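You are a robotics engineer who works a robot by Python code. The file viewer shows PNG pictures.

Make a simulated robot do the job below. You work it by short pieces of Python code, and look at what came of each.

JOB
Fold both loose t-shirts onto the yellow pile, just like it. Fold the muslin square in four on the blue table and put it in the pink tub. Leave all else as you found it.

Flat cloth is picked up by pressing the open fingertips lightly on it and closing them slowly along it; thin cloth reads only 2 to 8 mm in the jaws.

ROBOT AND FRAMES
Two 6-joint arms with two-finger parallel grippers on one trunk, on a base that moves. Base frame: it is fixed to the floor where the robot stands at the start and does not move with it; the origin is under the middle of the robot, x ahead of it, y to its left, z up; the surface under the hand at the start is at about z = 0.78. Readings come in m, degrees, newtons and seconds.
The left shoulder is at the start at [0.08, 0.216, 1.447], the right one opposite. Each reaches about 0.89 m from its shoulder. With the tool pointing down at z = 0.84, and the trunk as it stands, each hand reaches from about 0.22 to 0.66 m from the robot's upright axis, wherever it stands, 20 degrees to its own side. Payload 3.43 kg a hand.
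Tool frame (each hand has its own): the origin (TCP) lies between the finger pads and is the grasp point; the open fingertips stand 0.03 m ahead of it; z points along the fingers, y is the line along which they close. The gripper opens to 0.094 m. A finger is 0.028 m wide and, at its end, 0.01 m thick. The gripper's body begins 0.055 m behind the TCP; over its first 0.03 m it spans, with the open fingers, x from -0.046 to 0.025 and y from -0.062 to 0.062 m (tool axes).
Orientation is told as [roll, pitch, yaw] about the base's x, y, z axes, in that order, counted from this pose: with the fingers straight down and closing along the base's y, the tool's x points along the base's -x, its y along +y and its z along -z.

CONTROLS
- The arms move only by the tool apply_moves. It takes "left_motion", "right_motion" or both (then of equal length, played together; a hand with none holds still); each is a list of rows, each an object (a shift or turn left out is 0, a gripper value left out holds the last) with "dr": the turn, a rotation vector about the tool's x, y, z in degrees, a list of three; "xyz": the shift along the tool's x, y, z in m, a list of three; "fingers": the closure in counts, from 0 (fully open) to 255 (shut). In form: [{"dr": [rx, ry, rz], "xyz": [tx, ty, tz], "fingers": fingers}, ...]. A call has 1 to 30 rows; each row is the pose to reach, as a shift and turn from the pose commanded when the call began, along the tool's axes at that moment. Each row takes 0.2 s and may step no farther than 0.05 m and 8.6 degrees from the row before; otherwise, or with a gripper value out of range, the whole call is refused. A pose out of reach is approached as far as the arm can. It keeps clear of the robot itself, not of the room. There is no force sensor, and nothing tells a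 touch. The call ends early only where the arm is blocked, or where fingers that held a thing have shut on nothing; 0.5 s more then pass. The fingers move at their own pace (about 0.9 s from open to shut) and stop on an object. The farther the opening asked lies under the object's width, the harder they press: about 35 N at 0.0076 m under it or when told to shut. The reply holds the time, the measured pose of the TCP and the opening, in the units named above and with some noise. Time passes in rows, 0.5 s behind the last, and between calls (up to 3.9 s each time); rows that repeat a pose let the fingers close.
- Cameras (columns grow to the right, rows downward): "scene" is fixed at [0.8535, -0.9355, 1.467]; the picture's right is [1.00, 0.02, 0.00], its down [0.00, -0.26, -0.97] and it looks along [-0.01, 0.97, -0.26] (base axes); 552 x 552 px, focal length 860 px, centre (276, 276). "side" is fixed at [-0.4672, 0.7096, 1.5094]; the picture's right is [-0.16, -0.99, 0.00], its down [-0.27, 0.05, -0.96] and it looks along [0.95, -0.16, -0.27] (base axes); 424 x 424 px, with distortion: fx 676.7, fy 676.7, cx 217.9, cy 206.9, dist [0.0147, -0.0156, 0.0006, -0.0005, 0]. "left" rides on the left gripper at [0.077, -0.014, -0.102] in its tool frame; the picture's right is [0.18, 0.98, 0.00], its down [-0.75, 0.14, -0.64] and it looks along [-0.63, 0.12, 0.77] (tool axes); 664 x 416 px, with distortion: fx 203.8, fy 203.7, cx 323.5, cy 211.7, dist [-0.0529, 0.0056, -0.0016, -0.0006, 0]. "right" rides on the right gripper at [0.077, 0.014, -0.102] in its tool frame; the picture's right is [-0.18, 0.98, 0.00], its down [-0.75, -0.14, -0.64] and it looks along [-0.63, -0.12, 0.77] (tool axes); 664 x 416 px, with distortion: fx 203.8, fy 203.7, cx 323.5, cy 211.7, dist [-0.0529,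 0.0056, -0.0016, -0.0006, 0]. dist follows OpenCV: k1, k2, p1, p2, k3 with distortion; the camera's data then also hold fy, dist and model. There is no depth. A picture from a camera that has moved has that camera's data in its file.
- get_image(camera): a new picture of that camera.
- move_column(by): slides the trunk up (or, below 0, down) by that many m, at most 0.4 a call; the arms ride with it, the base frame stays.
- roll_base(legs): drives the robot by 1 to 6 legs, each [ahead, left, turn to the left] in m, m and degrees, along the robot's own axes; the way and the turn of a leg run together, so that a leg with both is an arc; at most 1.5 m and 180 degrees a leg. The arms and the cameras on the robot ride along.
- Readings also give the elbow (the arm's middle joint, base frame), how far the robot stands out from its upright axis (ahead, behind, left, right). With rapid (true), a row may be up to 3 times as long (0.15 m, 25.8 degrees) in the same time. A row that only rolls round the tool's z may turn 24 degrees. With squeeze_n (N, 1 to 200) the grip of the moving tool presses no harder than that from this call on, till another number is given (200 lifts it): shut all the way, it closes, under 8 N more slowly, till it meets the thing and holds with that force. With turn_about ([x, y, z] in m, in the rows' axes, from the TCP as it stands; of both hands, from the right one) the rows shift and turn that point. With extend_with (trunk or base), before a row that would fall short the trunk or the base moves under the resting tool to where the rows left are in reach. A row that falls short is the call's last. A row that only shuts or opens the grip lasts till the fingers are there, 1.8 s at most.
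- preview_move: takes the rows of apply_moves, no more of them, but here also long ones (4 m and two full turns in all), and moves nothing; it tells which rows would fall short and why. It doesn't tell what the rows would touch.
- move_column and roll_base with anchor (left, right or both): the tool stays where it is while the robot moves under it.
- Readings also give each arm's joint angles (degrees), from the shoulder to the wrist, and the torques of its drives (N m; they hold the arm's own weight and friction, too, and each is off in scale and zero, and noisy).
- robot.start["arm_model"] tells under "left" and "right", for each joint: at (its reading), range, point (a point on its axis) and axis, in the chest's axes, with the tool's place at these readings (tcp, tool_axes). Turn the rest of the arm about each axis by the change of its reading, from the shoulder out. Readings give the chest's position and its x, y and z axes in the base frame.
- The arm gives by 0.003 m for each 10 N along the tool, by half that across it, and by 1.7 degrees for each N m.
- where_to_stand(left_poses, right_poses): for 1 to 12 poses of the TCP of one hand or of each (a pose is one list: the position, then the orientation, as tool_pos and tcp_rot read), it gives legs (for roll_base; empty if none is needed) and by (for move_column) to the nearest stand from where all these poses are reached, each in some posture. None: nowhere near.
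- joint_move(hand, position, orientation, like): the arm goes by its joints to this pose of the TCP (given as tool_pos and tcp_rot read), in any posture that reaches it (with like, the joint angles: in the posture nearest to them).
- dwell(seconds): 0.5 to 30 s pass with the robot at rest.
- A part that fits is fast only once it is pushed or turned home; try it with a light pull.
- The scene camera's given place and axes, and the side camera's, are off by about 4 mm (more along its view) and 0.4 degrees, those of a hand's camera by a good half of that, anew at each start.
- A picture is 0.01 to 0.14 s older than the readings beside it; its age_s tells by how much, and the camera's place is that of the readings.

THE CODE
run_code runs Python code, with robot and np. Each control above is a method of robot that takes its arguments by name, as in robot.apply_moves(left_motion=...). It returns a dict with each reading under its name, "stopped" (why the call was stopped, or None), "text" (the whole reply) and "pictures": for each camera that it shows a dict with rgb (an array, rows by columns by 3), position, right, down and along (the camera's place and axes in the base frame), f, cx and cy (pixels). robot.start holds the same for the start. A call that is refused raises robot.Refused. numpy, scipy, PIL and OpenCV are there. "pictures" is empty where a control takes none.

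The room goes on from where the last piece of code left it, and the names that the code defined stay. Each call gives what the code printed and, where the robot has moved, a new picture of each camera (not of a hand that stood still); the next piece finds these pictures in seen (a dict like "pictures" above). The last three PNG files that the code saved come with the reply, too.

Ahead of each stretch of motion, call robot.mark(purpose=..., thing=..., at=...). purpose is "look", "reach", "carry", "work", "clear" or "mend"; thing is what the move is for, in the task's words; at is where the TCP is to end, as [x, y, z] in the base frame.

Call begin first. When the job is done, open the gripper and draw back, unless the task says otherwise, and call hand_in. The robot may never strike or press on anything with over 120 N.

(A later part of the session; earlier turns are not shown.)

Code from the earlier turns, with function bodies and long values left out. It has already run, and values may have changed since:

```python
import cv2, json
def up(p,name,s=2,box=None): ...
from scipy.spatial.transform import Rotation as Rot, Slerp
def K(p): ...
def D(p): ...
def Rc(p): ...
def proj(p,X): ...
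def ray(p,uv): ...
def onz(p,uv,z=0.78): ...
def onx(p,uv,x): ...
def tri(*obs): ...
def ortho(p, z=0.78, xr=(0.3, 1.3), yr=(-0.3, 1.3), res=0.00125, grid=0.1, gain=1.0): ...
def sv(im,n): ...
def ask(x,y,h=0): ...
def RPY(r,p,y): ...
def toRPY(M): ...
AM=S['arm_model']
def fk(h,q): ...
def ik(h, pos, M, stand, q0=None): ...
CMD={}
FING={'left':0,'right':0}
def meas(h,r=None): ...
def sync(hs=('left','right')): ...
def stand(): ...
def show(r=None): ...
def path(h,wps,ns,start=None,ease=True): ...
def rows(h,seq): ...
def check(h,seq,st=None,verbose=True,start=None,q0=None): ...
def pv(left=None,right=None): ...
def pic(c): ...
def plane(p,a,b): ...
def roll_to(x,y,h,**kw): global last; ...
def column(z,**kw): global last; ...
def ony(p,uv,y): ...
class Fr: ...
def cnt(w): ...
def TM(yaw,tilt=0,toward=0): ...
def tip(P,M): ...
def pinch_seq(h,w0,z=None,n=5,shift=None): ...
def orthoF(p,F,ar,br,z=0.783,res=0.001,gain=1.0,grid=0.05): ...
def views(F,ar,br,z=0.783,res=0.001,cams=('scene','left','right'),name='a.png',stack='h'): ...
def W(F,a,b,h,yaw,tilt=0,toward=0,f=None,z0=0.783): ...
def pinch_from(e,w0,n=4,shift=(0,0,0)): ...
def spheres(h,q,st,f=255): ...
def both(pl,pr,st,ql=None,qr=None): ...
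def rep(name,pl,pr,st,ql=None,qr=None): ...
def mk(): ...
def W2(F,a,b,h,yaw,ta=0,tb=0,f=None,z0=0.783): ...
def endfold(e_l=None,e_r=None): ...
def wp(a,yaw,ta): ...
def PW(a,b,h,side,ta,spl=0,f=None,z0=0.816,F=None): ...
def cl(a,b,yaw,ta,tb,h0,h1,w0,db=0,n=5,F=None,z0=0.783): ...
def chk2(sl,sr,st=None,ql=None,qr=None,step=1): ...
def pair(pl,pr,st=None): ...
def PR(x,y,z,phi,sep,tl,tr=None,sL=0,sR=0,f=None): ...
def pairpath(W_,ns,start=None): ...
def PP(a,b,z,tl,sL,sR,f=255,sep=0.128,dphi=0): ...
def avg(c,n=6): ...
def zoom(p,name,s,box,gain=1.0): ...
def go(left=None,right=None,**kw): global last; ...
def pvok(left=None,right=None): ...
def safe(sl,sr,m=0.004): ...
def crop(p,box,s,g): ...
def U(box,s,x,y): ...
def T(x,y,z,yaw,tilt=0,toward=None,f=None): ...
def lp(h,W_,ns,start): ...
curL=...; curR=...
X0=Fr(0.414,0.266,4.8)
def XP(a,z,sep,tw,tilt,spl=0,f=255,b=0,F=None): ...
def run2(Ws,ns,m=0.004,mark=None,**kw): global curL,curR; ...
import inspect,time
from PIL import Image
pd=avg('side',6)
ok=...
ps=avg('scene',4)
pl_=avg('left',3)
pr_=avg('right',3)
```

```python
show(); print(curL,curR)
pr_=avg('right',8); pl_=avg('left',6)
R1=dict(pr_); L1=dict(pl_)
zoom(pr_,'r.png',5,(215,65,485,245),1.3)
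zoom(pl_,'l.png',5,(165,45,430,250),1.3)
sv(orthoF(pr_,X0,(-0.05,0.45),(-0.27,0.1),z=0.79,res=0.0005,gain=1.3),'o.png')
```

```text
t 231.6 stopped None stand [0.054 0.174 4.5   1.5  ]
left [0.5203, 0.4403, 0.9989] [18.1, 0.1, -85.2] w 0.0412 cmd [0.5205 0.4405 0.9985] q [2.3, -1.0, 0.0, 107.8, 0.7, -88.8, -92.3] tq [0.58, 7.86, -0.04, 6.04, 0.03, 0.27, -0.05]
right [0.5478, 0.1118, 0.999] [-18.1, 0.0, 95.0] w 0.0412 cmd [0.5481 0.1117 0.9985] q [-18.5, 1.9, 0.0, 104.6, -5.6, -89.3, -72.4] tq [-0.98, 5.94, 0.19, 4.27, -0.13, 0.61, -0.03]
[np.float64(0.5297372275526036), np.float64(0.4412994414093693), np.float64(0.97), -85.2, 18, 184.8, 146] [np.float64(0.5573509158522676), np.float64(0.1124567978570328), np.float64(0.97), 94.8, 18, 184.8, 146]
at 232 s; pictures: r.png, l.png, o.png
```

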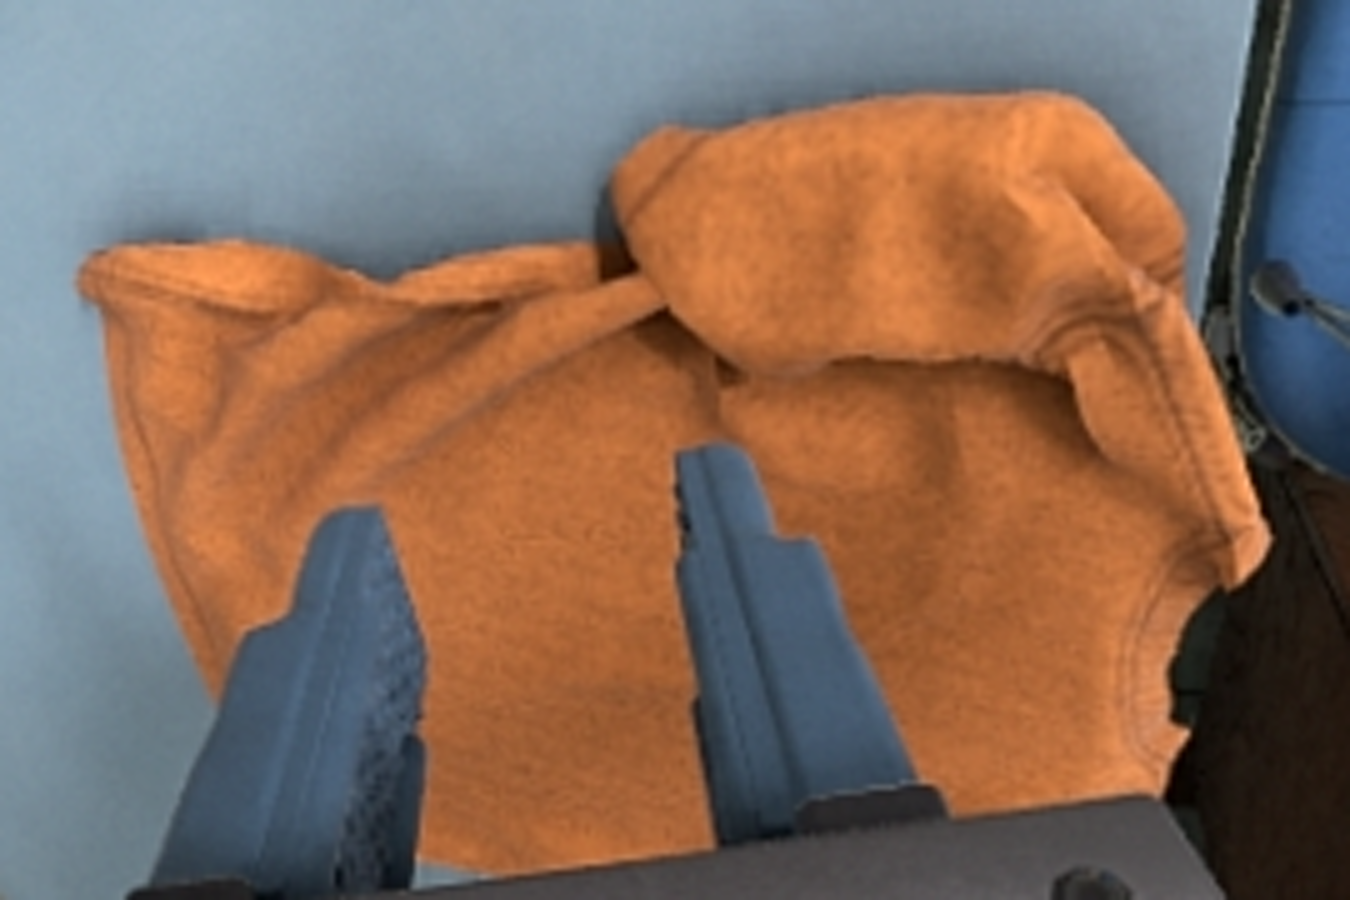

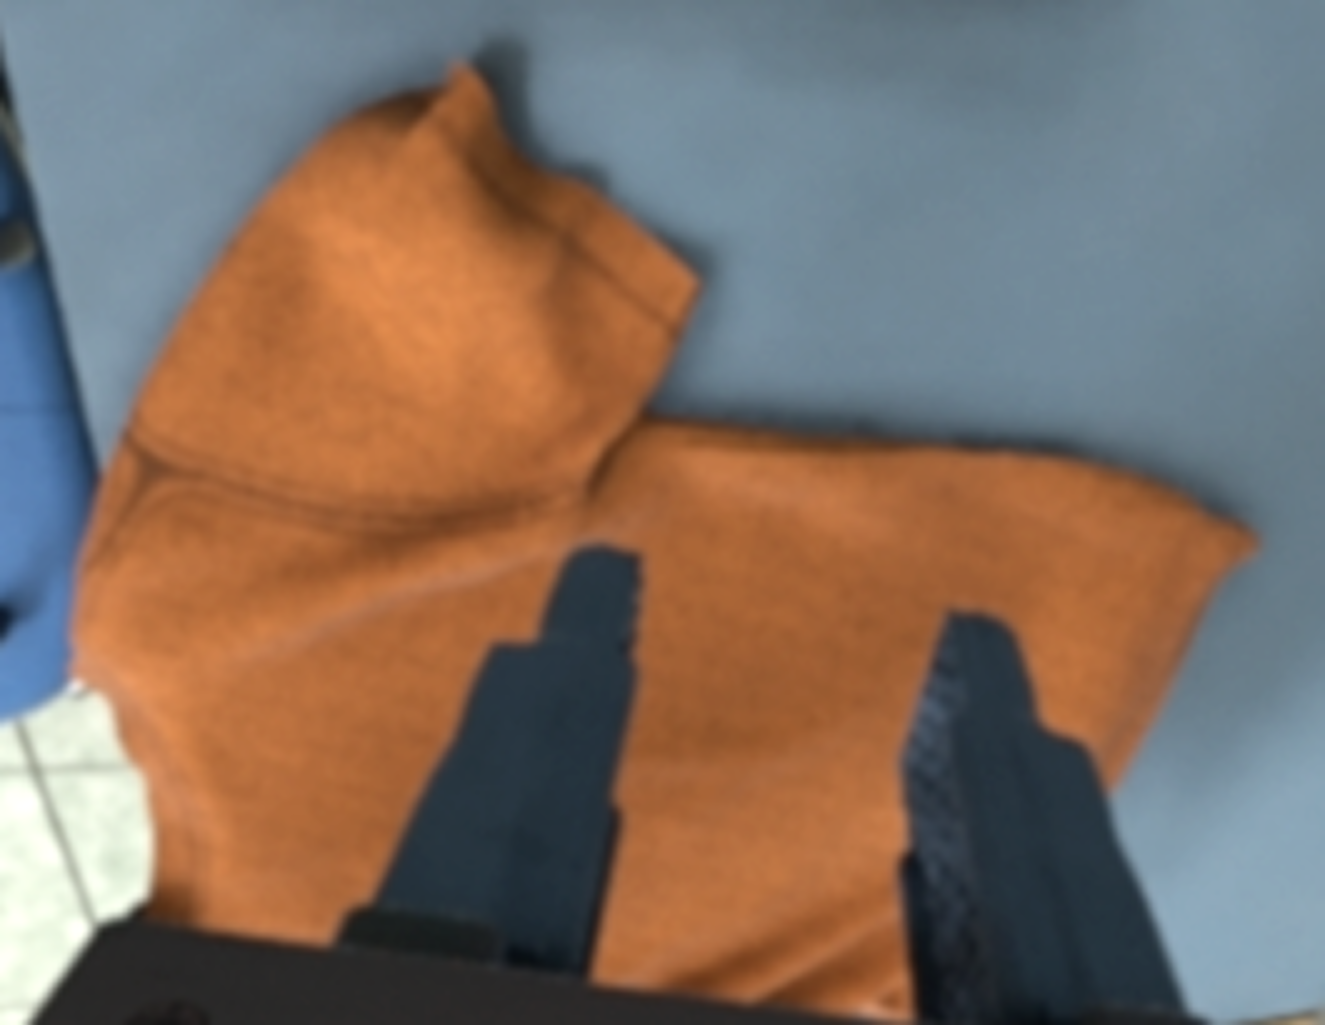

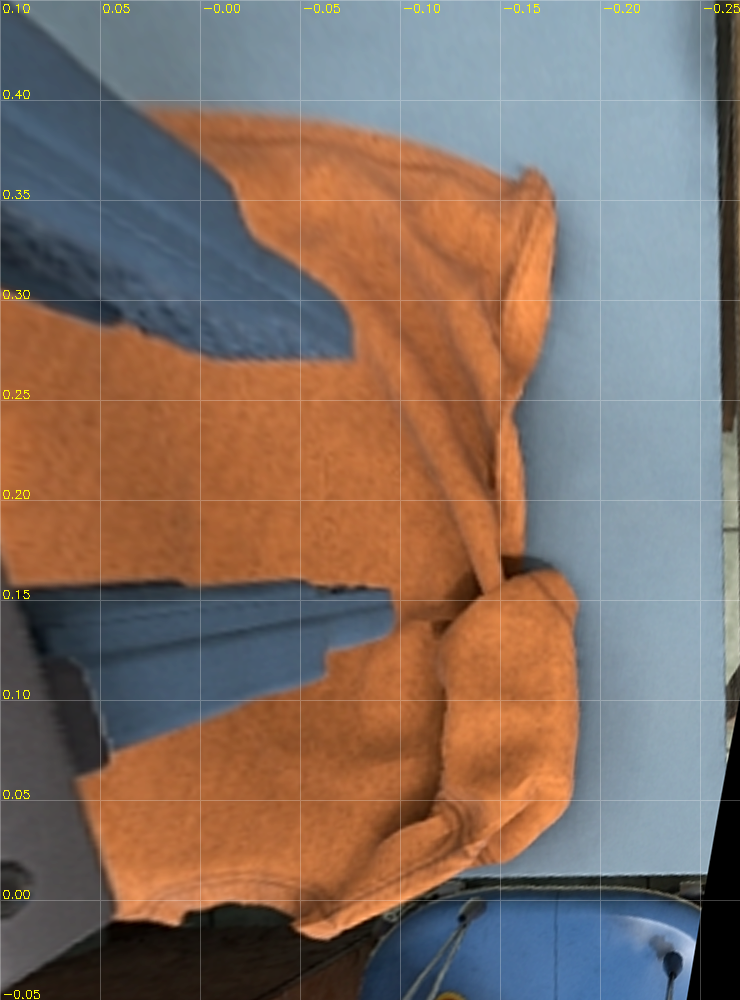

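```python
import types
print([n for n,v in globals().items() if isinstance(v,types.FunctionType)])
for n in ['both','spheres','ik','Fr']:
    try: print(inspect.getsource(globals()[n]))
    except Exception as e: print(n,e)
p=X0(-0.017,-0.007,0); O=Fr(p[0],p[1],2.3)
views(O,(-0.05,0.47),(-0.28,0.28),z=0.787,cams=('scene','left','right'),res=0.001)
```

```text
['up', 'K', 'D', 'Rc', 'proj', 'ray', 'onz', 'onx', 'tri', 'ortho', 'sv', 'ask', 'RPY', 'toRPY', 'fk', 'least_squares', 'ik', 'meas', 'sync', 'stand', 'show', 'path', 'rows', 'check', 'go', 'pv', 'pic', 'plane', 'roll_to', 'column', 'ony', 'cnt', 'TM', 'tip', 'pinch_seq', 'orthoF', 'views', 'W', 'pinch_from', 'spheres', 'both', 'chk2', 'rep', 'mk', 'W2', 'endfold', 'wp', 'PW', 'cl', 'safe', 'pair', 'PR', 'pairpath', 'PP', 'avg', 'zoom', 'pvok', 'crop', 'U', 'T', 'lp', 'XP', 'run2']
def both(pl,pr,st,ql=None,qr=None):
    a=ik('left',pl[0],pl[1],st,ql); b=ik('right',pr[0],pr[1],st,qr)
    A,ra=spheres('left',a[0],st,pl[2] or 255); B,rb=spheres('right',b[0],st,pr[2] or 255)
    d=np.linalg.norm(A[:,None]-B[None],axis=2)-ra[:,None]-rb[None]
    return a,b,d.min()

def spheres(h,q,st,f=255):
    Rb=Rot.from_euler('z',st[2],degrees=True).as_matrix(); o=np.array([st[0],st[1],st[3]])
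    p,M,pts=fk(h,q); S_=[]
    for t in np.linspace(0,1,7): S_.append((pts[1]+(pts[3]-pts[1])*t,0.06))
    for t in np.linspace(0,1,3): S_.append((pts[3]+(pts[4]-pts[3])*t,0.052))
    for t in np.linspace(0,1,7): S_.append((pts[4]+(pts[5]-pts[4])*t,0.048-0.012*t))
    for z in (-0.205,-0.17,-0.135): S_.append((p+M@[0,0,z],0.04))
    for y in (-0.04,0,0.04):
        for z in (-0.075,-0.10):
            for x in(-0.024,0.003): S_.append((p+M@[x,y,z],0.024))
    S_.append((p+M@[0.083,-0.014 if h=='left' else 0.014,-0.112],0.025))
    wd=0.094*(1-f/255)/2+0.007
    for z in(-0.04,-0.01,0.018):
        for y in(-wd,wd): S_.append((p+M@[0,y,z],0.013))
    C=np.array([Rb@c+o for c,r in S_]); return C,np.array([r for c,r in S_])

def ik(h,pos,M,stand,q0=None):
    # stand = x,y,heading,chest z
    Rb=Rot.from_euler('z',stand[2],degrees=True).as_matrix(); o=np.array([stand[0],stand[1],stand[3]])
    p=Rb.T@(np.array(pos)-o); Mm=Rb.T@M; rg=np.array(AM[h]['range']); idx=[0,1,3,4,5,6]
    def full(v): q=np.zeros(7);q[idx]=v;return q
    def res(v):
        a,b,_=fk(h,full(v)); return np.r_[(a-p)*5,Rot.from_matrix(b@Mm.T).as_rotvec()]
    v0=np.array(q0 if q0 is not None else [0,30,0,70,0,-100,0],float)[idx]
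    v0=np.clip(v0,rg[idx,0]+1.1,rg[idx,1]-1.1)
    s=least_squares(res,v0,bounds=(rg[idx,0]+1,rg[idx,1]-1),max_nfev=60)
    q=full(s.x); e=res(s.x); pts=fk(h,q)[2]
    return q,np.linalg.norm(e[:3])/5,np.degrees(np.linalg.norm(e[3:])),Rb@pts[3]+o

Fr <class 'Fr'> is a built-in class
at 232 s; pictures: a.png
```

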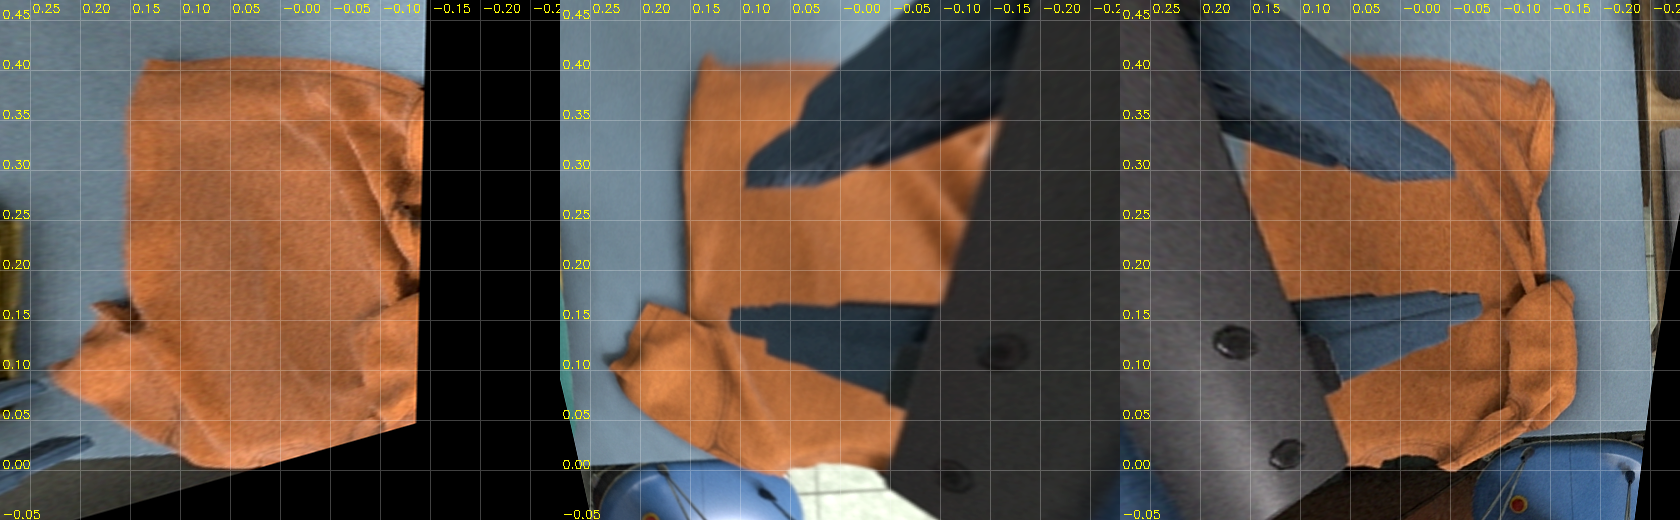

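```python
def foldposes(sg,near,ta_far=-8,ta_near=0):
    # sg=-1 right side, +1 left side; near = hand at the sleeve
    S=[(0.12,sg*0.19,0,0),(0.11,sg*0.22,0.03,0),(0.11,sg*0.09,0.12,-sg*20),(0.11,-sg*0.035,0.02,-sg*45),(0.11,-sg*0.07,0.06,-sg*45)]
    H=[(0.37,sg*0.135,0,0),(0.385,sg*0.15,0.02,0),(0.385,sg*0.09,0.05,-sg*20),(0.385,sg*0.035,0.02,-sg*40),(0.385,0,0.06,-sg*40)]
    out=[]
    for s,h in zip(S,H):
        if near=='left': out.append((W2(O,s[0],s[1],s[2],0,ta_near,s[3],f=200),W2(O,h[0],h[1],h[2],180,ta_far,h[3],f=200)))
        else: out.append((W2(O,h[0],h[1],h[2],-180,ta_far,h[3],f=200),W2(O,s[0],s[1],s[2],0,ta_near,s[3],f=200)))
    return out
def score(ps,st):
    ql=qr=None; e=0; c=9; w=0
    for pl,pr in ps:
        a,b,d=both(pl,pr,st,ql,qr); ql,qr=a[0],b[0]; e=max(e,a[1]+a[2]*0.003,b[1]+b[2]*0.003); c=min(c,d); w=max(w,abs(ql[5]),abs(qr[5]))
    return round(e,3),round(c,3),round(w)
import itertools
t0=time.time()
for sg in(-1,1):
  for near,hs,ys in(('left',(20,35,50),(-0.08,0.05,0.17)),('right',(-10,-25,-40),(0.12,0.2))):
    ps=foldposes(sg,near)
    for h,y,z in itertools.product(hs,ys,(1.32,1.42)):
        s=score(ps,(0.176,y,h,z))
        if s[0]<0.02 and s[1]>-0.02: print(sg,near,h,y,z,s)
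print(time.time()-t0)
```

```text
9.670819520950317
at 232 s; pictures: none, as the robot has not moved
```

```python
for sg,st in((-1,(0.18,-0.08,35,1.36)),(-1,(0.176,0.05,50,1.36)),(1,(0.176,0.17,35,1.36))):
    print(sg,st); ql=qr=None
    for i,(pl,pr) in enumerate(foldposes(sg,'left')): ql,qr=rep(str(i),pl,pr,st,ql,qr)
st=(0.176,0.2,-25,1.36); ql=qr=None
for i,(pl,pr) in enumerate(foldposes(-1,'right')): ql,qr=rep(str(i),pl,pr,st,ql,qr)
print(AM['left']['range'],AM['right']['range'])
```

```text
-1 (0.18, -0.08, 35, 1.36)
0 L err 0.000 0.0 [-45.   8.  90.   0. -99.  12.] R err 0.000 0.0 [  -8.   26.   65.   -5.  -85. -139.] clr 0.010 elb 1.01 1.05
1 L err 0.000 0.0 [ -49.    8.   95.    0. -104.   17.] R err 0.000 0.0 [  -6.   26.   68.   -5.  -88. -142.] clr 0.006 elb 1.01 1.05
2 L err 0.012 5.0 [ -19.    8.  108.   23. -114.   -3.] R err 0.000 0.0 [ -16.   52.   23.  -19.  -86. -129.] clr 0.065 elb 1.01 1.17
3 L err 0.000 0.0 [   5.   25.   58.   36. -110.  -34.] R err 0.058 16.6 [ -23.   55.   12.  -28.  -81. -124.] clr 0.130 elb 1.05 1.19
4 L err 0.008 1.2 [   8.   28.   59.   37. -114.  -34.] R err 0.062 17.8 [ -24.   59.   12.  -27.  -84. -124.] clr 0.128 elb 1.06 1.21
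-1 (0.176, 0.05, 50, 1.36)
0 L err 0.000 0.0 [-71.  23.  69.   0. -92.  23.] R err 0.000 0.0 [  25.    4.   95.   -3.  -92. -157.] clr -0.057 elb 1.04 1.00
1 L err 0.000 0.0 [-75.  24.  74.   0. -97.  27.] R err 0.000 0.0 [  28.    6.   96.   -3.  -95. -160.] clr -0.065 elb 1.04 1.00
2 L err 0.000 0.0 [ -50.   17.   98.   22. -112.   11.] R err 0.000 0.0 [  11.   17.   85.  -22. -106. -150.] clr -0.009 elb 1.02 1.02
3 L err 0.000 0.0 [ -24.   23.   61.   41. -102.  -22.] R err 0.000 0.0 [   0.   36.   41.  -33. -101. -135.] clr 0.108 elb 1.04 1.09
4 L err 0.000 0.0 [ -20.   25.   65.   42. -109.  -20.] R err 0.000 0.0 [  -2.   40.   41.  -33. -106. -135.] clr 0.108 elb 1.05 1.11
1 (0.176, 0.17, 35, 1.36)
0 L err 0.000 0.0 [-26.   6.  93.   0. -99.  -6.] R err 0.000 0.0 [ -10.   27.   62.   -5.  -84. -137.] clr 0.106 elb 1.00 1.06
1 L err 0.000 0.0 [ -22.    6.   99.    0. -105.  -11.] R err 0.000 0.0 [ -10.   31.   59.   -5.  -85. -137.] clr 0.126 elb 1.00 1.07
2 L err 0.016 6.4 [ -52.    8.  107.  -22. -114.    9.] R err 0.000 0.0 [   3.   16.   86.   13.  -85. -148.] clr 0.039 elb 1.01 1.02
3 L err 0.000 0.0 [ -75.   30.   49.  -34. -110.   39.] R err 0.000 0.0 [  18.    8.   84.   37.  -74. -167.] clr -0.072 elb 1.06 1.01
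4 L err 0.005 0.3 [ -78.   34.   49.  -34. -114.   39.] R err 0.000 0.0 [  23.    7.   93.   37.  -83. -166.] clr -0.070 elb 1.08 1.00
0 L err 0.000 0.0 [  -4.   17.   78.   -4.  -88. -148.] R err 0.000 0.0 [ -40.    4.   96.    0. -100.   13.] clr 0.075 elb 1.02 1.00
1 L err 0.000 0.0 [  -5.   20.   77.   -4.  -90. -148.] R err 0.000 0.0 [ -36.    2.  103.    0. -105.    9.] clr 0.087 elb 1.03 1.00
2 L err 0.000 0.0 [  11.   11.   93.   17.  -90. -161.] R err 0.025 9.3 [ -64.   13.   99.  -20. -114.   27.] clr -0.012 elb 1.01 1.02
3 L err 0.009 5.8 [  26.    7.   87.   36.  -84. -171.] R err 0.016 4.6 [-80.  51.  12. -26. -96.  57.] clr -0.073 elb 1.01 1.16
4 L err 0.009 5.5 [  31.    8.   94.   38.  -93. -171.] R err 0.017 5.1 [ -82.   55.   12.  -25. -100.   57.] clr -0.084 elb 1.01 1.18
[[-107.0, 107.0], [-66.0, 124.0], [0.0, 0.0], [2.0, 147.0], [-164.0, 164.0], [-115.0, 115.0], [-172.0, 172.0]] [[-107.0, 107.0], [-66.0, 124.0], [0.0, 0.0], [2.0, 147.0], [-164.0, 164.0], [-115.0, 115.0], [-172.0, 172.0]]
at 232 s; pictures: none, as the robot has not moved
```

```python
def foldposes(sg,near,tb=30,tan=-10,taf=0,tbf=30):
    S=[(0.12,sg*0.18,0,0,0),(0.11,sg*0.215,0.03,0,tan*0.5),(0.11,sg*0.09,0.10,-sg*tb*0.3,tan),(0.11,-sg*0.025,0.02,-sg*tb,tan),(0.11,-sg*0.045,0.05,-sg*tb,tan)]
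    H=[(0.37,sg*0.135,0,0,max(taf,-8)),(0.385,sg*0.15,0.02,0,taf),(0.385,sg*0.09,0.05,-sg*tbf*0.4,taf),(0.385,sg*0.04,0.02,-sg*tbf,taf),(0.385,sg*0.02,0.05,-sg*tbf,taf)]
    out=[]
    for s,h in zip(S,H):
        if near=='left': out.append((W2(O,s[0],s[1],s[2],0,s[4],s[3],f=200),W2(O,h[0],h[1],h[2],180,h[4],h[3],f=200)))
        else: out.append((W2(O,h[0],h[1],h[2],-180,h[4],h[3],f=200),W2(O,s[0],s[1],s[2],0,s[4],s[3],f=200)))
    return out
t0=time.time()
for sg in(-1,1):
  res=[]
  for near,hs,ys in(('left',(15,25,35,45),(-0.1,-0.04,0.02,0.08,0.14)),('right',(-5,-15,-25),(0.14,0.22))):
    for h,y,z,tan,taf in itertools.product(hs,ys,(1.34,1.40),(-5,-20),(-5,-18)):
        s=score(foldposes(sg,near,30,tan,taf),(0.178,y,h,z))
        res.append((min(s[1],0.04)-s[0]*4,near,h,y,z,tan,taf,s))
  res.sort(reverse=True); print(sg); [print(r[1:]) for r in res[:10]]
print(time.time()-t0)
```

```text
-1
('left', 45, 0.02, 1.34, -20, -5, (np.float64(0.0), np.float64(-0.029), 107))
('left', 45, -0.04, 1.34, -20, -18, (np.float64(0.0), np.float64(-0.029), 100))
('left', 45, 0.02, 1.4, -20, -18, (np.float64(0.0), np.float64(-0.031), 91))
('left', 45, -0.04, 1.34, -5, -18, (np.float64(0.0), np.float64(-0.036), 114))
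('left', 35, 0.02, 1.34, -20, -18, (np.float64(0.0), np.float64(-0.037), 101))
('left', 45, 0.02, 1.34, -5, -5, (np.float64(0.0), np.float64(-0.038), 113))
('left', 35, 0.02, 1.34, -20, -5, (np.float64(0.006), np.float64(-0.016), 104))
('left', 35, 0.02, 1.34, -5, -18, (np.float64(0.0), np.float64(-0.042), 114))
('left', 25, 0.08, 1.34, -20, -18, (np.float64(0.0), np.float64(-0.042), 101))
('left', 45, 0.02, 1.34, -20, -18, (np.float64(0.0), np.float64(-0.043), 102))
1
('left', 45, 0.02, 1.34, -20, -18, (np.float64(0.0), np.float64(0.025), 98))
('left', 35, 0.08, 1.34, -20, -18, (np.float64(0.0), np.float64(0.007), 102))
('left', 35, 0.08, 1.34, -20, -5, (np.float64(0.0), np.float64(0.004), 102))
('left', 45, 0.02, 1.34, -5, -18, (np.float64(0.0), np.float64(-0.002), 112))
('left', 45, 0.08, 1.34, -20, -18, (np.float64(0.0), np.float64(-0.006), 99))
('left', 45, 0.08, 1.4, -20, -5, (np.float64(0.0), np.float64(-0.009), 89))
('left', 45, 0.08, 1.34, -20, -5, (np.float64(0.0), np.float64(-0.01), 99))
('left', 45, 0.08, 1.4, -20, -18, (np.float64(0.0), np.float64(-0.012), 89))
('left', 25, 0.14, 1.34, -20, -18, (np.float64(0.0), np.float64(-0.017), 108))
('left', 45, 0.08, 1.34, -5, -5, (np.float64(0.0), np.float64(-0.021), 113))
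59.4075493812561
at 232 s; pictures: none, as the robot has not moved
```

```python
def foldposes(sg,tb=30,tan=-20,taf=-18,tbf=30,yn=0,yf=180):
    if sg<0:
        S=[(0.12,sg*0.165,0,-6,-4),(0.11,sg*0.215,0.03,0,-15),(0.11,sg*0.09,0.10,-sg*tb*0.3,tan),(0.11,-sg*0.025,0.02,-sg*tb,tan),(0.11,-sg*0.045,0.05,-sg*tb,tan)]
        H=[(0.37,sg*0.135,0,0,0),(0.385,sg*0.15,0.02,0,0),(0.385,sg*0.09,0.05,-sg*tbf*0.3,taf*0.6),(0.385,sg*0.04,0.02,-sg*tbf,taf),(0.385,sg*0.02,0.05,-sg*tbf,taf)]
    else:
        S=[(0.12,sg*0.195,0,-5,-5),(0.11,sg*0.20,0.03,0,-15),(0.11,sg*0.09,0.10,-sg*tb*0.3,tan),(0.11,-sg*0.02,0.02,-sg*tb,tan),(0.11,-sg*0.04,0.05,-sg*tb,tan)]
        H=[(0.375,sg*0.125,0,-5,-8),(0.385,sg*0.13,0.02,-5,-8),(0.385,sg*0.09,0.05,-sg*tbf*0.5,-4),(0.385,sg*0.04,0.02,-sg*tbf,0),(0.385,sg*0.02,0.05,-sg*tbf,0)]
    return [(W2(O,s[0],s[1],s[2],yn,s[4],s[3],f=200),W2(O,h[0],h[1],h[2],yf,h[4],h[3],f=200)) for s,h in zip(S,H)]
res=[]
for h,y,z in itertools.product((35,42,50,58),(-0.08,-0.04,0,0.04),(1.28,1.33,1.38)):
    s1=score(foldposes(-1),(0.18,y,h,z)); s2=score(foldposes(1),(0.18,y,h,z))
    res.append((min(s1[1],s2[1],0.04)-(s1[0]+s2[0])*4,h,y,z,[float(x) for x in s1],[float(x) for x in s2]))
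res.sort(reverse=True); [print(r[1:]) for r in res[:14]]
```

```text
(58, -0.08, 1.33, [0.0, -0.007, 105.0], [0.0, 0.068, 94.0])
(58, -0.04, 1.38, [0.0, -0.01, 97.0], [0.0, 0.047, 87.0])
(50, -0.04, 1.33, [0.0, -0.012, 104.0], [0.0, 0.059, 97.0])
(50, 0, 1.38, [0.0, -0.017, 97.0], [0.0, 0.038, 89.0])
(42, 0, 1.33, [0.0, -0.017, 104.0], [0.0, 0.049, 99.0])
(35, 0.04, 1.33, [0.0, -0.022, 104.0], [0.0, 0.035, 100.0])
(50, -0.08, 1.28, [0.0, -0.012, 111.0], [0.003, 0.082, 105.0])
(58, -0.08, 1.28, [0.0, -0.027, 113.0], [0.0, 0.068, 103.0])
(42, 0.04, 1.38, [0.0, -0.028, 96.0], [0.0, 0.028, 91.0])
(58, -0.04, 1.33, [0.0, -0.029, 106.0], [0.0, 0.048, 96.0])
(42, -0.04, 1.28, [0.0, -0.021, 111.0], [0.002, 0.071, 108.0])
(50, 0, 1.33, [0.0, -0.033, 106.0], [0.0, 0.039, 98.0])
(35, 0, 1.28, [0.0, -0.033, 110.0], [0.0, 0.057, 110.0])
(58, 0, 1.38, [0.0, -0.035, 99.0], [0.0, 0.022, 88.0])
at 232 s; pictures: none, as the robot has not moved
```

```python
def pair2(pl,pr,st):
    a,b,d=both(pl,pr,st); A,ra=spheres('left',a[0],st,pl[2]);B,rb=spheres('right',b[0],st,pr[2]); d=np.linalg.norm(A[:,None]-B[None],axis=2)-ra[:,None]-rb[None]
    i,j=np.unravel_index(d.argmin(),d.shape); print(i,j,A[i].round(3),B[j].round(3),d.min().round(3),'err %.3f %.3f'%(a[1],b[1]),a[0].round(0),b[0].round(0))
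for st in((0.18,-0.04,50,1.33),(0.18,-0.07,50,1.33),(0.18,-0.05,42,1.33)):
    print(st)
    for pl,pr in foldposes(-1): pair2(pl,pr,st)
```

```text
(0.18, -0.04, 50, 1.33)
18 8 [0.511 0.076 0.981] [ 0.553 -0.011  0.984] 0.005 err 0.000 0.000 [-61.  15.   0.  86.  -7. -99.  12.] [  16.   16.    0.   85.   -0. -101. -148.]
22 6 [0.507 0.007 0.945] [ 0.518 -0.043  0.995] -0.012 err 0.000 0.000 [-66.   9.   0.  99.  -5. -94.  18.] [  18.   17.    0.   87.   -0. -104. -151.]
20 9 [0.499 0.149 0.995] [0.592 0.073 0.999] 0.044 err 0.000 0.000 [ -43.    6.    0.  114.   10. -101.    1.] [   6.   21.    0.   85.  -14. -104. -143.]
20 12 [0.492 0.305 0.916] [0.627 0.223 1.007] 0.114 err 0.000 0.000 [-17.  11.   0.  88.  36. -94. -21.] [  -6.   35.    0.   50.  -32.  -98. -132.]
20 12 [0.492 0.325 0.946] [0.628 0.241 1.029] 0.113 err 0.000 0.000 [-14.  13.   0.  90.  36. -99. -21.] [  -7.   38.    0.   51.  -32. -101. -133.]
(0.18, -0.07, 50, 1.33)
18 8 [0.511 0.076 0.981] [ 0.561 -0.023  0.99 ] 0.019 err 0.000 0.000 [-57.  15.   0.  87.  -7. -98.   8.] [  13.   19.    0.   81.   -0. -100. -145.]
22 6 [0.507 0.007 0.945] [ 0.527 -0.057  1.002] 0.004 err 0.000 0.000 [-62.   8.   0. 100.  -4. -94.  14.] [  15.   20.    0.   83.   -0. -103. -148.]
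20 9 [0.499 0.149 0.995] [0.597 0.065 1.006] 0.054 err 0.000 0.000 [ -39.    6.    0.  114.   12. -101.   -3.] [   3.   25.    0.   80.  -14. -103. -140.]
20 12 [0.492 0.305 0.916] [0.631 0.222 1.022] 0.126 err 0.000 0.000 [-13.  14.   0.  84.  36. -95. -25.] [  -8.   43.    0.   37.  -32.  -94. -128.]
20 12 [0.492 0.325 0.946] [0.632 0.24  1.045] 0.124 err 0.000 0.000 [ -11.   16.    0.   86.   36. -100.  -24.] [  -9.   46.    0.   37.  -32.  -97. -128.]
(0.18, -0.05, 42, 1.33)
17 8 [0.509 0.072 1.016] [ 0.56  -0.023  0.997] 0.018 err 0.000 0.000 [ -54.   11.    0.   92.   -7. -100.   13.] [   5.   22.    0.   77.   -0.  -99. -145.]
22 6 [0.507 0.007 0.945] [ 0.526 -0.058  1.01 ] 0.01 err 0.000 0.000 [-60.   5.   0. 104.  -5. -95.  19.] [   7.   23.    0.   79.   -0. -102. -148.]
20 9 [0.499 0.149 0.995] [0.595 0.065 1.012] 0.053 err 0.000 0.000 [ -35.    1.    0.  120.   10. -101.    1.] [  -4.   27.    0.   76.  -14. -101. -140.]
22 12 [0.483 0.317 0.936] [0.632 0.227 1.04 ] 0.135 err 0.000 0.000 [ -7.   7.   0.  93.  36. -96. -22.] [ -15.   50.    0.   22.  -32.  -87. -124.]
20 12 [0.492 0.325 0.946] [0.633 0.244 1.065] 0.134 err 0.000 0.000 [  -4.    9.    0.   96.   36. -102.  -21.] [ -16.   54.    0.   21.  -32.  -90. -125.]
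at 232 s; pictures: none, as the robot has not moved
```

```python
ST=(0.18,-0.06,48,1.33)
print(score(foldposes(-1),ST),score(foldposes(1),ST))
def ride(h,st):
    s=stand(); R_=Rot.from_euler('z',st[2]-s[2],degrees=True).as_matrix(); p,M=CMD[h]
    return (R_@(p-np.array([s[0],s[1],0]))+np.array([st[0],st[1],0]),R_@M,FING[h])
a,b=ride('left',ST),ride('right',ST); print(a[0],b[0],O.inv(a[0]),O.inv(b[0]))
for z in(1.5,1.42,1.37,1.33): rep(str(z),a,b,ST[:3]+(z,))
hl=W2(O,0.12,-0.12,0.10,0,-12,0,f=cnt(0.045)); hr=W2(O,0.37,-0.12,0.10,180,-8,0,f=cnt(0.035))
for z in(1.5,1.45,1.40,1.33): rep('hover %.2f'%z,hl,hr,ST[:3]+(z,))
```

```text
(np.float64(0.0), np.float64(0.003), 103) (np.float64(0.097), np.float64(0.146), 97)
[0.33500742 0.4549393  0.9985317 ] [0.58139802 0.23541328 0.9985317 ] [[-0.0547  0.1997]] [[ 0.1827 -0.0295]]
1.5 L err 0.000 0.0 [  2.  -1. 108.   1. -89. -92.] R err 0.000 0.0 [-18.   2. 105.  -6. -89. -73.] clr 0.234 elb 1.14 1.14
1.42 L err 0.000 0.0 [   2.    3.  119.    1. -103.  -92.] R err 0.000 0.0 [ -18.    6.  115.   -6. -103.  -74.] clr 0.234 elb 1.06 1.06
1.37 L err 0.000 0.0 [   2.    7.  124.    1. -113.  -92.] R err 0.000 0.0 [ -18.    9.  120.   -6. -113.  -75.] clr 0.234 elb 1.01 1.02
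1.33 L err 0.009 4.2 [   2.    8.  128.    1. -114.  -92.] R err 0.009 4.0 [ -18.   11.  125.   -6. -114.  -76.] clr 0.235 elb 0.98 0.98
hover 1.50 L err 0.000 0.0 [-48.   7.  84.  -1. -79.   3.] R err 0.000 0.0 [   7.   17.   71.   -5.  -82. -141.] clr 0.073 elb 1.15 1.16
hover 1.45 L err 0.000 0.0 [-48.   7.  93.  -1. -88.   3.] R err 0.000 0.0 [   7.   16.   81.   -5.  -91. -142.] clr 0.053 elb 1.10 1.11
hover 1.40 L err 0.000 0.0 [-48.   8. 101.  -1. -97.   3.] R err 0.000 0.0 [   7.   17.   89.   -5. -100. -143.] clr 0.038 elb 1.05 1.06
hover 1.33 L err 0.000 0.0 [ -48.   11.  109.   -1. -109.    2.] R err 0.000 0.0 [   7.   20.   98.   -5. -111. -144.] clr 0.029 elb 0.98 1.00
at 232 s; pictures: none, as the robot has not moved
```

```python
robot.mark(purpose='reach',thing='orange t-shirt',at=b[0].tolist())
r=roll_to(0.18,-0.06,48); print(r['stopped'])
R2=dict(avg('right',8)); L2=dict(avg('left',4))
sv(np.hstack([orthoF(R1,O,(-0.03,0.45),(-0.27,0.03),z=0.79,res=0.0005,gain=1.3),orthoF(R2,O,(-0.03,0.45),(-0.27,0.03),z=0.79,res=0.0005,gain=1.3)]),'o.png')
zoom(R2,'r.png',2,(0,0,664,416),1.3)
```

```text
t 234.2 stopped None stand [ 0.18 -0.06 48.4   1.5 ]
left [0.3305, 0.4589, 0.9982] [18.1, 0.0, -41.6] w 0.0412 cmd [0.3305 0.4589 0.9982] q [2.3, -1.0, 0.0, 107.7, 0.7, -88.7, -92.3] tq [0.48, 8.85, -0.12, 6.08, 0.12, 0.22, -0.05]
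right [0.5772, 0.2403, 0.9986] [-18.1, 0.0, 138.6] w 0.0412 cmd [0.5772 0.2403 0.9986] q [-18.5, 1.9, 0.0, 104.5, -5.6, -89.2, -72.4] tq [-1.36, 5.36, -0.3, 4.27, -0.11, 0.62, 0.08]
None
at 234 s; pictures: scene, right, left, side, o.png, r.png
```

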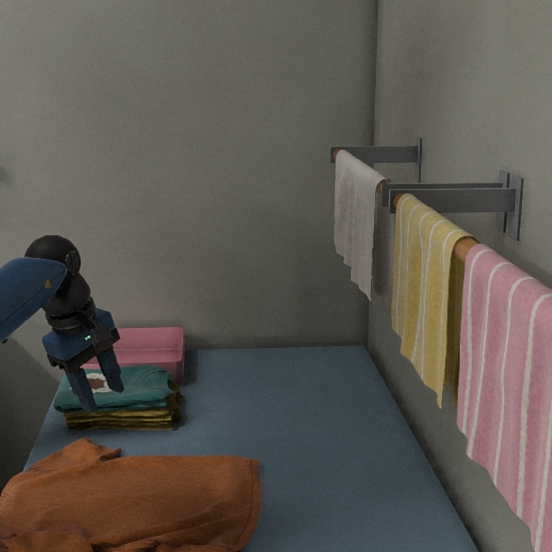

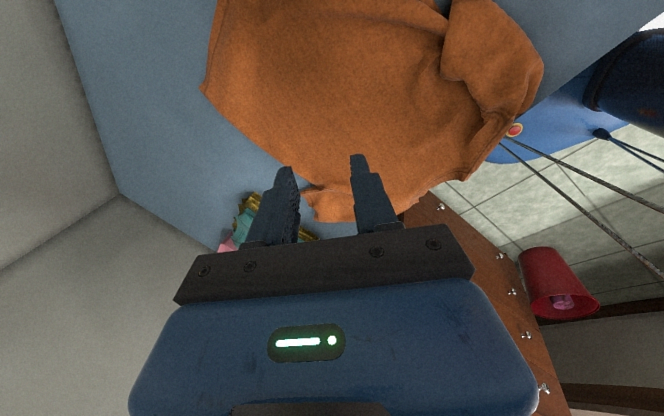

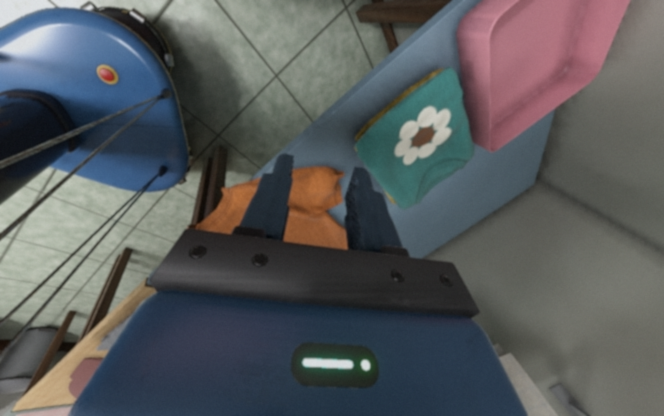

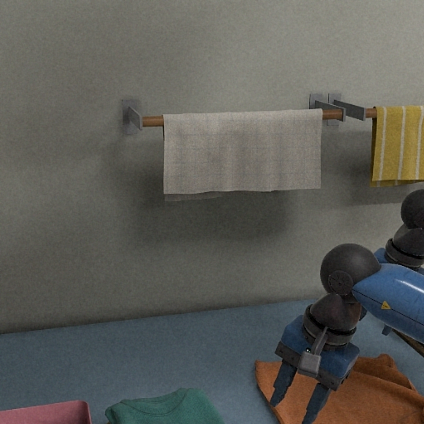

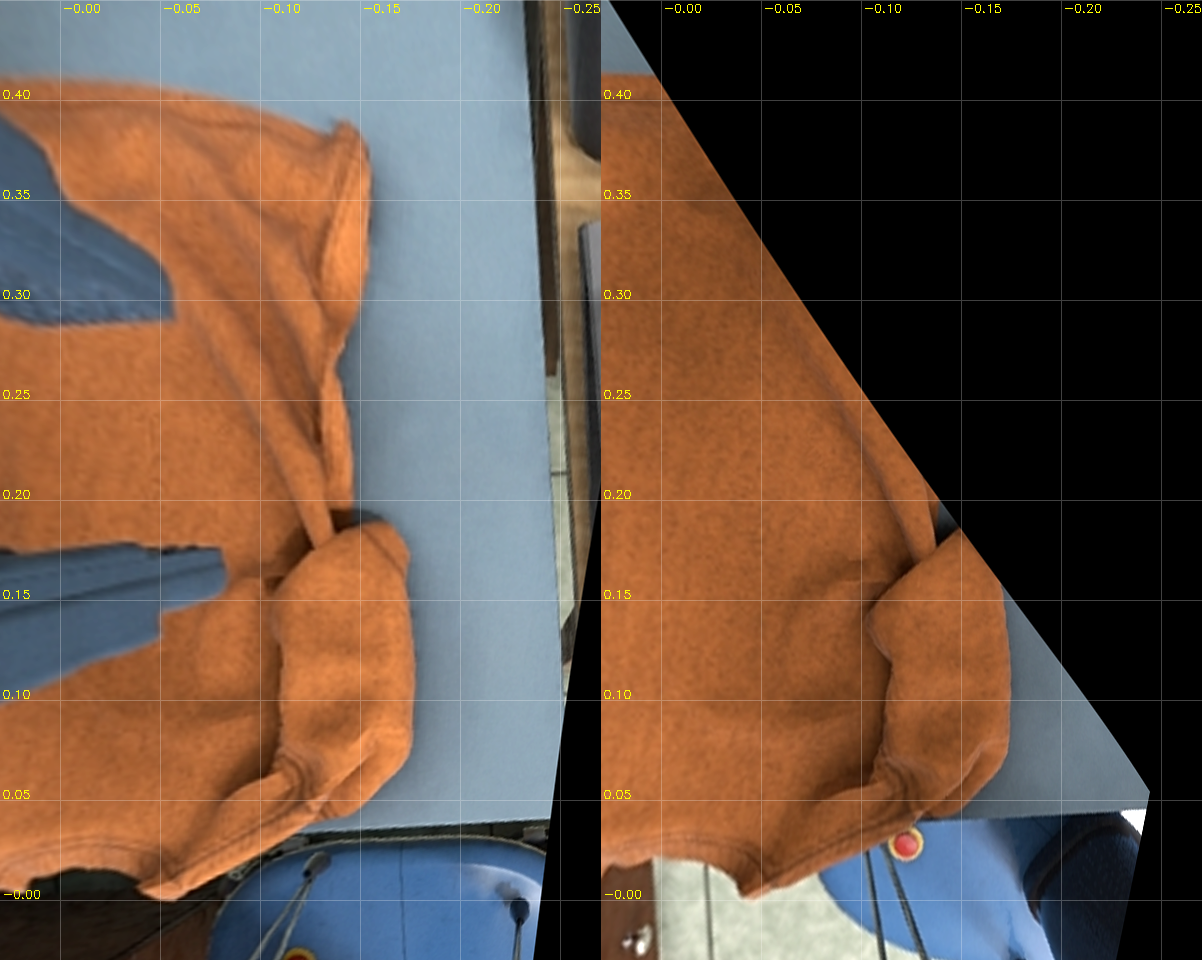

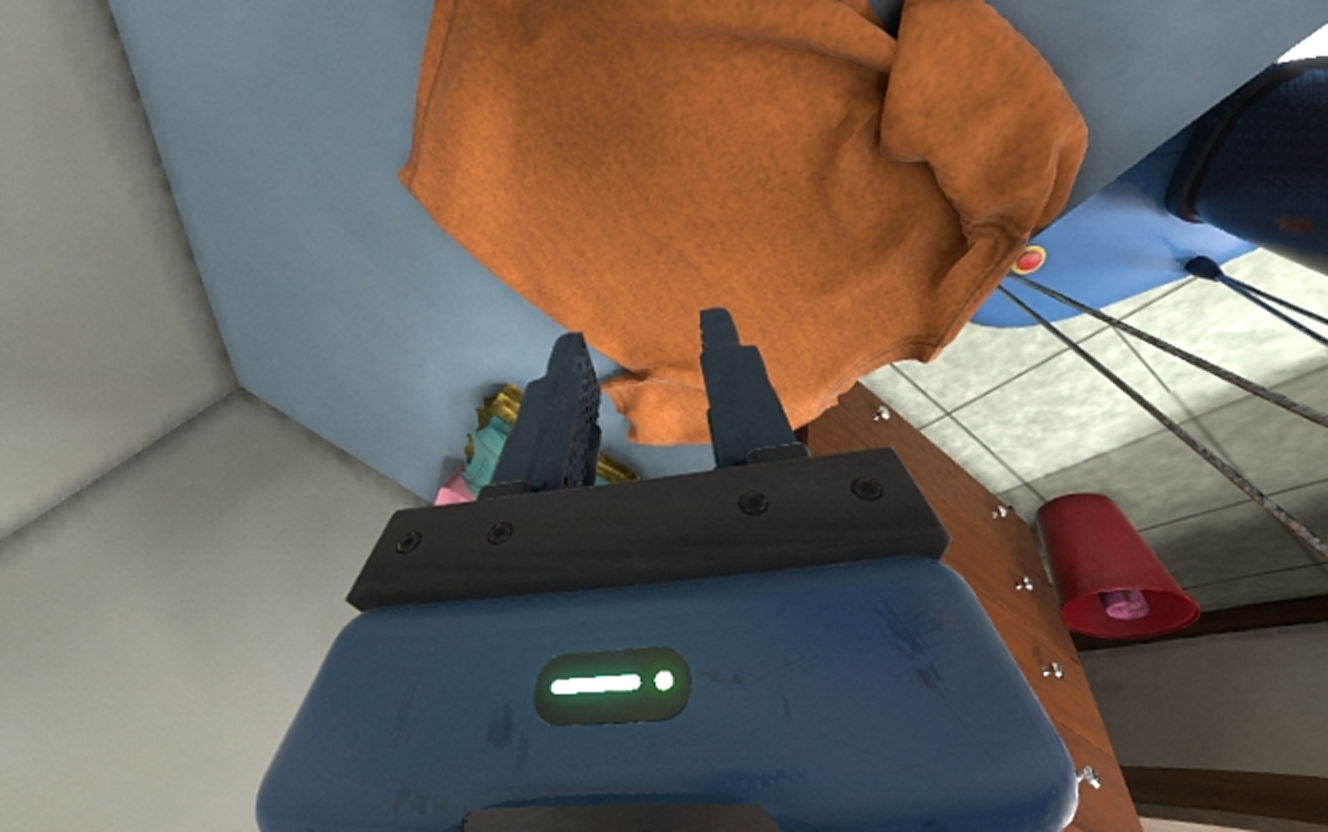

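```python
hl=W2(O,0.09,-0.155,0.085,0,-8,-3,f=cnt(0.034)); hr=W2(O,0.365,-0.14,0.085,180,-3,0,f=cnt(0.036))
ml=W2(O,0.03,0.0,0.16,-22,-14,-6)
sl=path('left',[ml,hl],[7,6]); sr=path('right',[W2(O,0.33,-0.10,0.14,165,-8,-4),hr],[7,6])
if safe(sl,sr,0.01):
    robot.mark(purpose='reach',thing='orange t-shirt',at=hl[0].tolist())
    if go(sl,sr):
        rep('low',hl,hr,stand()[:3]+(1.33,) if isinstance(stand(),tuple) else tuple(stand()[:3])+(1.33,))
        r=column(1.335,anchor='both'); print(r['stopped'])
L3=dict(avg('left',8)); R3=dict(avg('right',8))
sv(np.hstack([orthoF(L3,O,(-0.02,0.22),(-0.25,-0.03),z=0.79,res=0.0004,gain=1.3),orthoF(R3,O,(0.22,0.46),(-0.25,-0.03),z=0.79,res=0.0004,gain=1.3)]),'o.png')
sv(np.vstack([cv2.resize(L3['rgb'][0:280,130:530],None,fx=2.5,fy=2.5,interpolation=cv2.INTER_CUBIC),cv2.resize(R3['rgb'][0:280,130:530],None,fx=2.5,fy=2.5,interpolation=cv2.INTER_CUBIC)]),'h.png')
```

```text
left n 13 step 0.034 3.9 elbow z 1.14 qmin [-56.  -7.   0.  83.  -5. -90. -85.] qmax [ -2.   6.   0. 112.   0. -81.  10.] ok []
right n 13 step 0.032 4.4 elbow z 1.14 qmin [ -14.    3.    0.   69.   -4.  -90. -145.] qmax [ 11.  17.   0. 103.  -2. -83. -81.] ok []
clearance 0.061 at 12 end 0.061
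t 238.1 stopped None stand [ 0.18 -0.06 48.4   1.5 ]
left [0.4898, 0.1034, 0.8979] [3.0, -8.0, 1.7] w 0.0342 cmd [0.4897 0.1046 0.8977] q [-55.8, 6.4, 0.0, 82.5, -4.3, -81.4, 9.7] tq [0.26, 10.29, -0.06, 6.12, -0.11, 0.03, 0.0]
right [0.7667, 0.1303, 0.8983] [0.0, 3.0, -177.8] w 0.0353 cmd [0.7664 0.1323 0.898 ] q [11.4, 16.7, 0.0, 69.0, -1.7, -83.3, -145.0] tq [-1.14, 7.98, 0.26, 3.55, 0.02, 0.4, -0.08]
low L err 0.000 0.0 [ -56.   10.  109.   -5. -111.    7.] R err 0.000 0.0 [  11.   19.   97.   -2. -113. -146.] clr 0.021 elb 0.98 1.00
t 241.2 stopped None stand [ 0.18  -0.06  48.4    1.335]
left [0.4901, 0.1025, 0.8992] [3.0, -8.0, 1.7] w 0.0342 cmd [0.4901 0.1025 0.8992] q [-55.9, 9.6, 0.0, 108.8, -4.5, -110.9, 7.5] tq [0.48, 10.96, -0.14, 5.48, -0.06, 0.09, 0.03]
right [0.7673, 0.1304, 0.8986] [0.0, 3.0, -177.7] w 0.0353 cmd [0.7673 0.1304 0.8986] q [11.4, 18.6, 0.0, 96.4, -1.8, -112.5, -145.9] tq [-1.11, 8.8, -0.22, 3.47, -0.03, 0.52, -0.01]
None
at 241 s; pictures: scene, right, left, side, o.png, h.png
```

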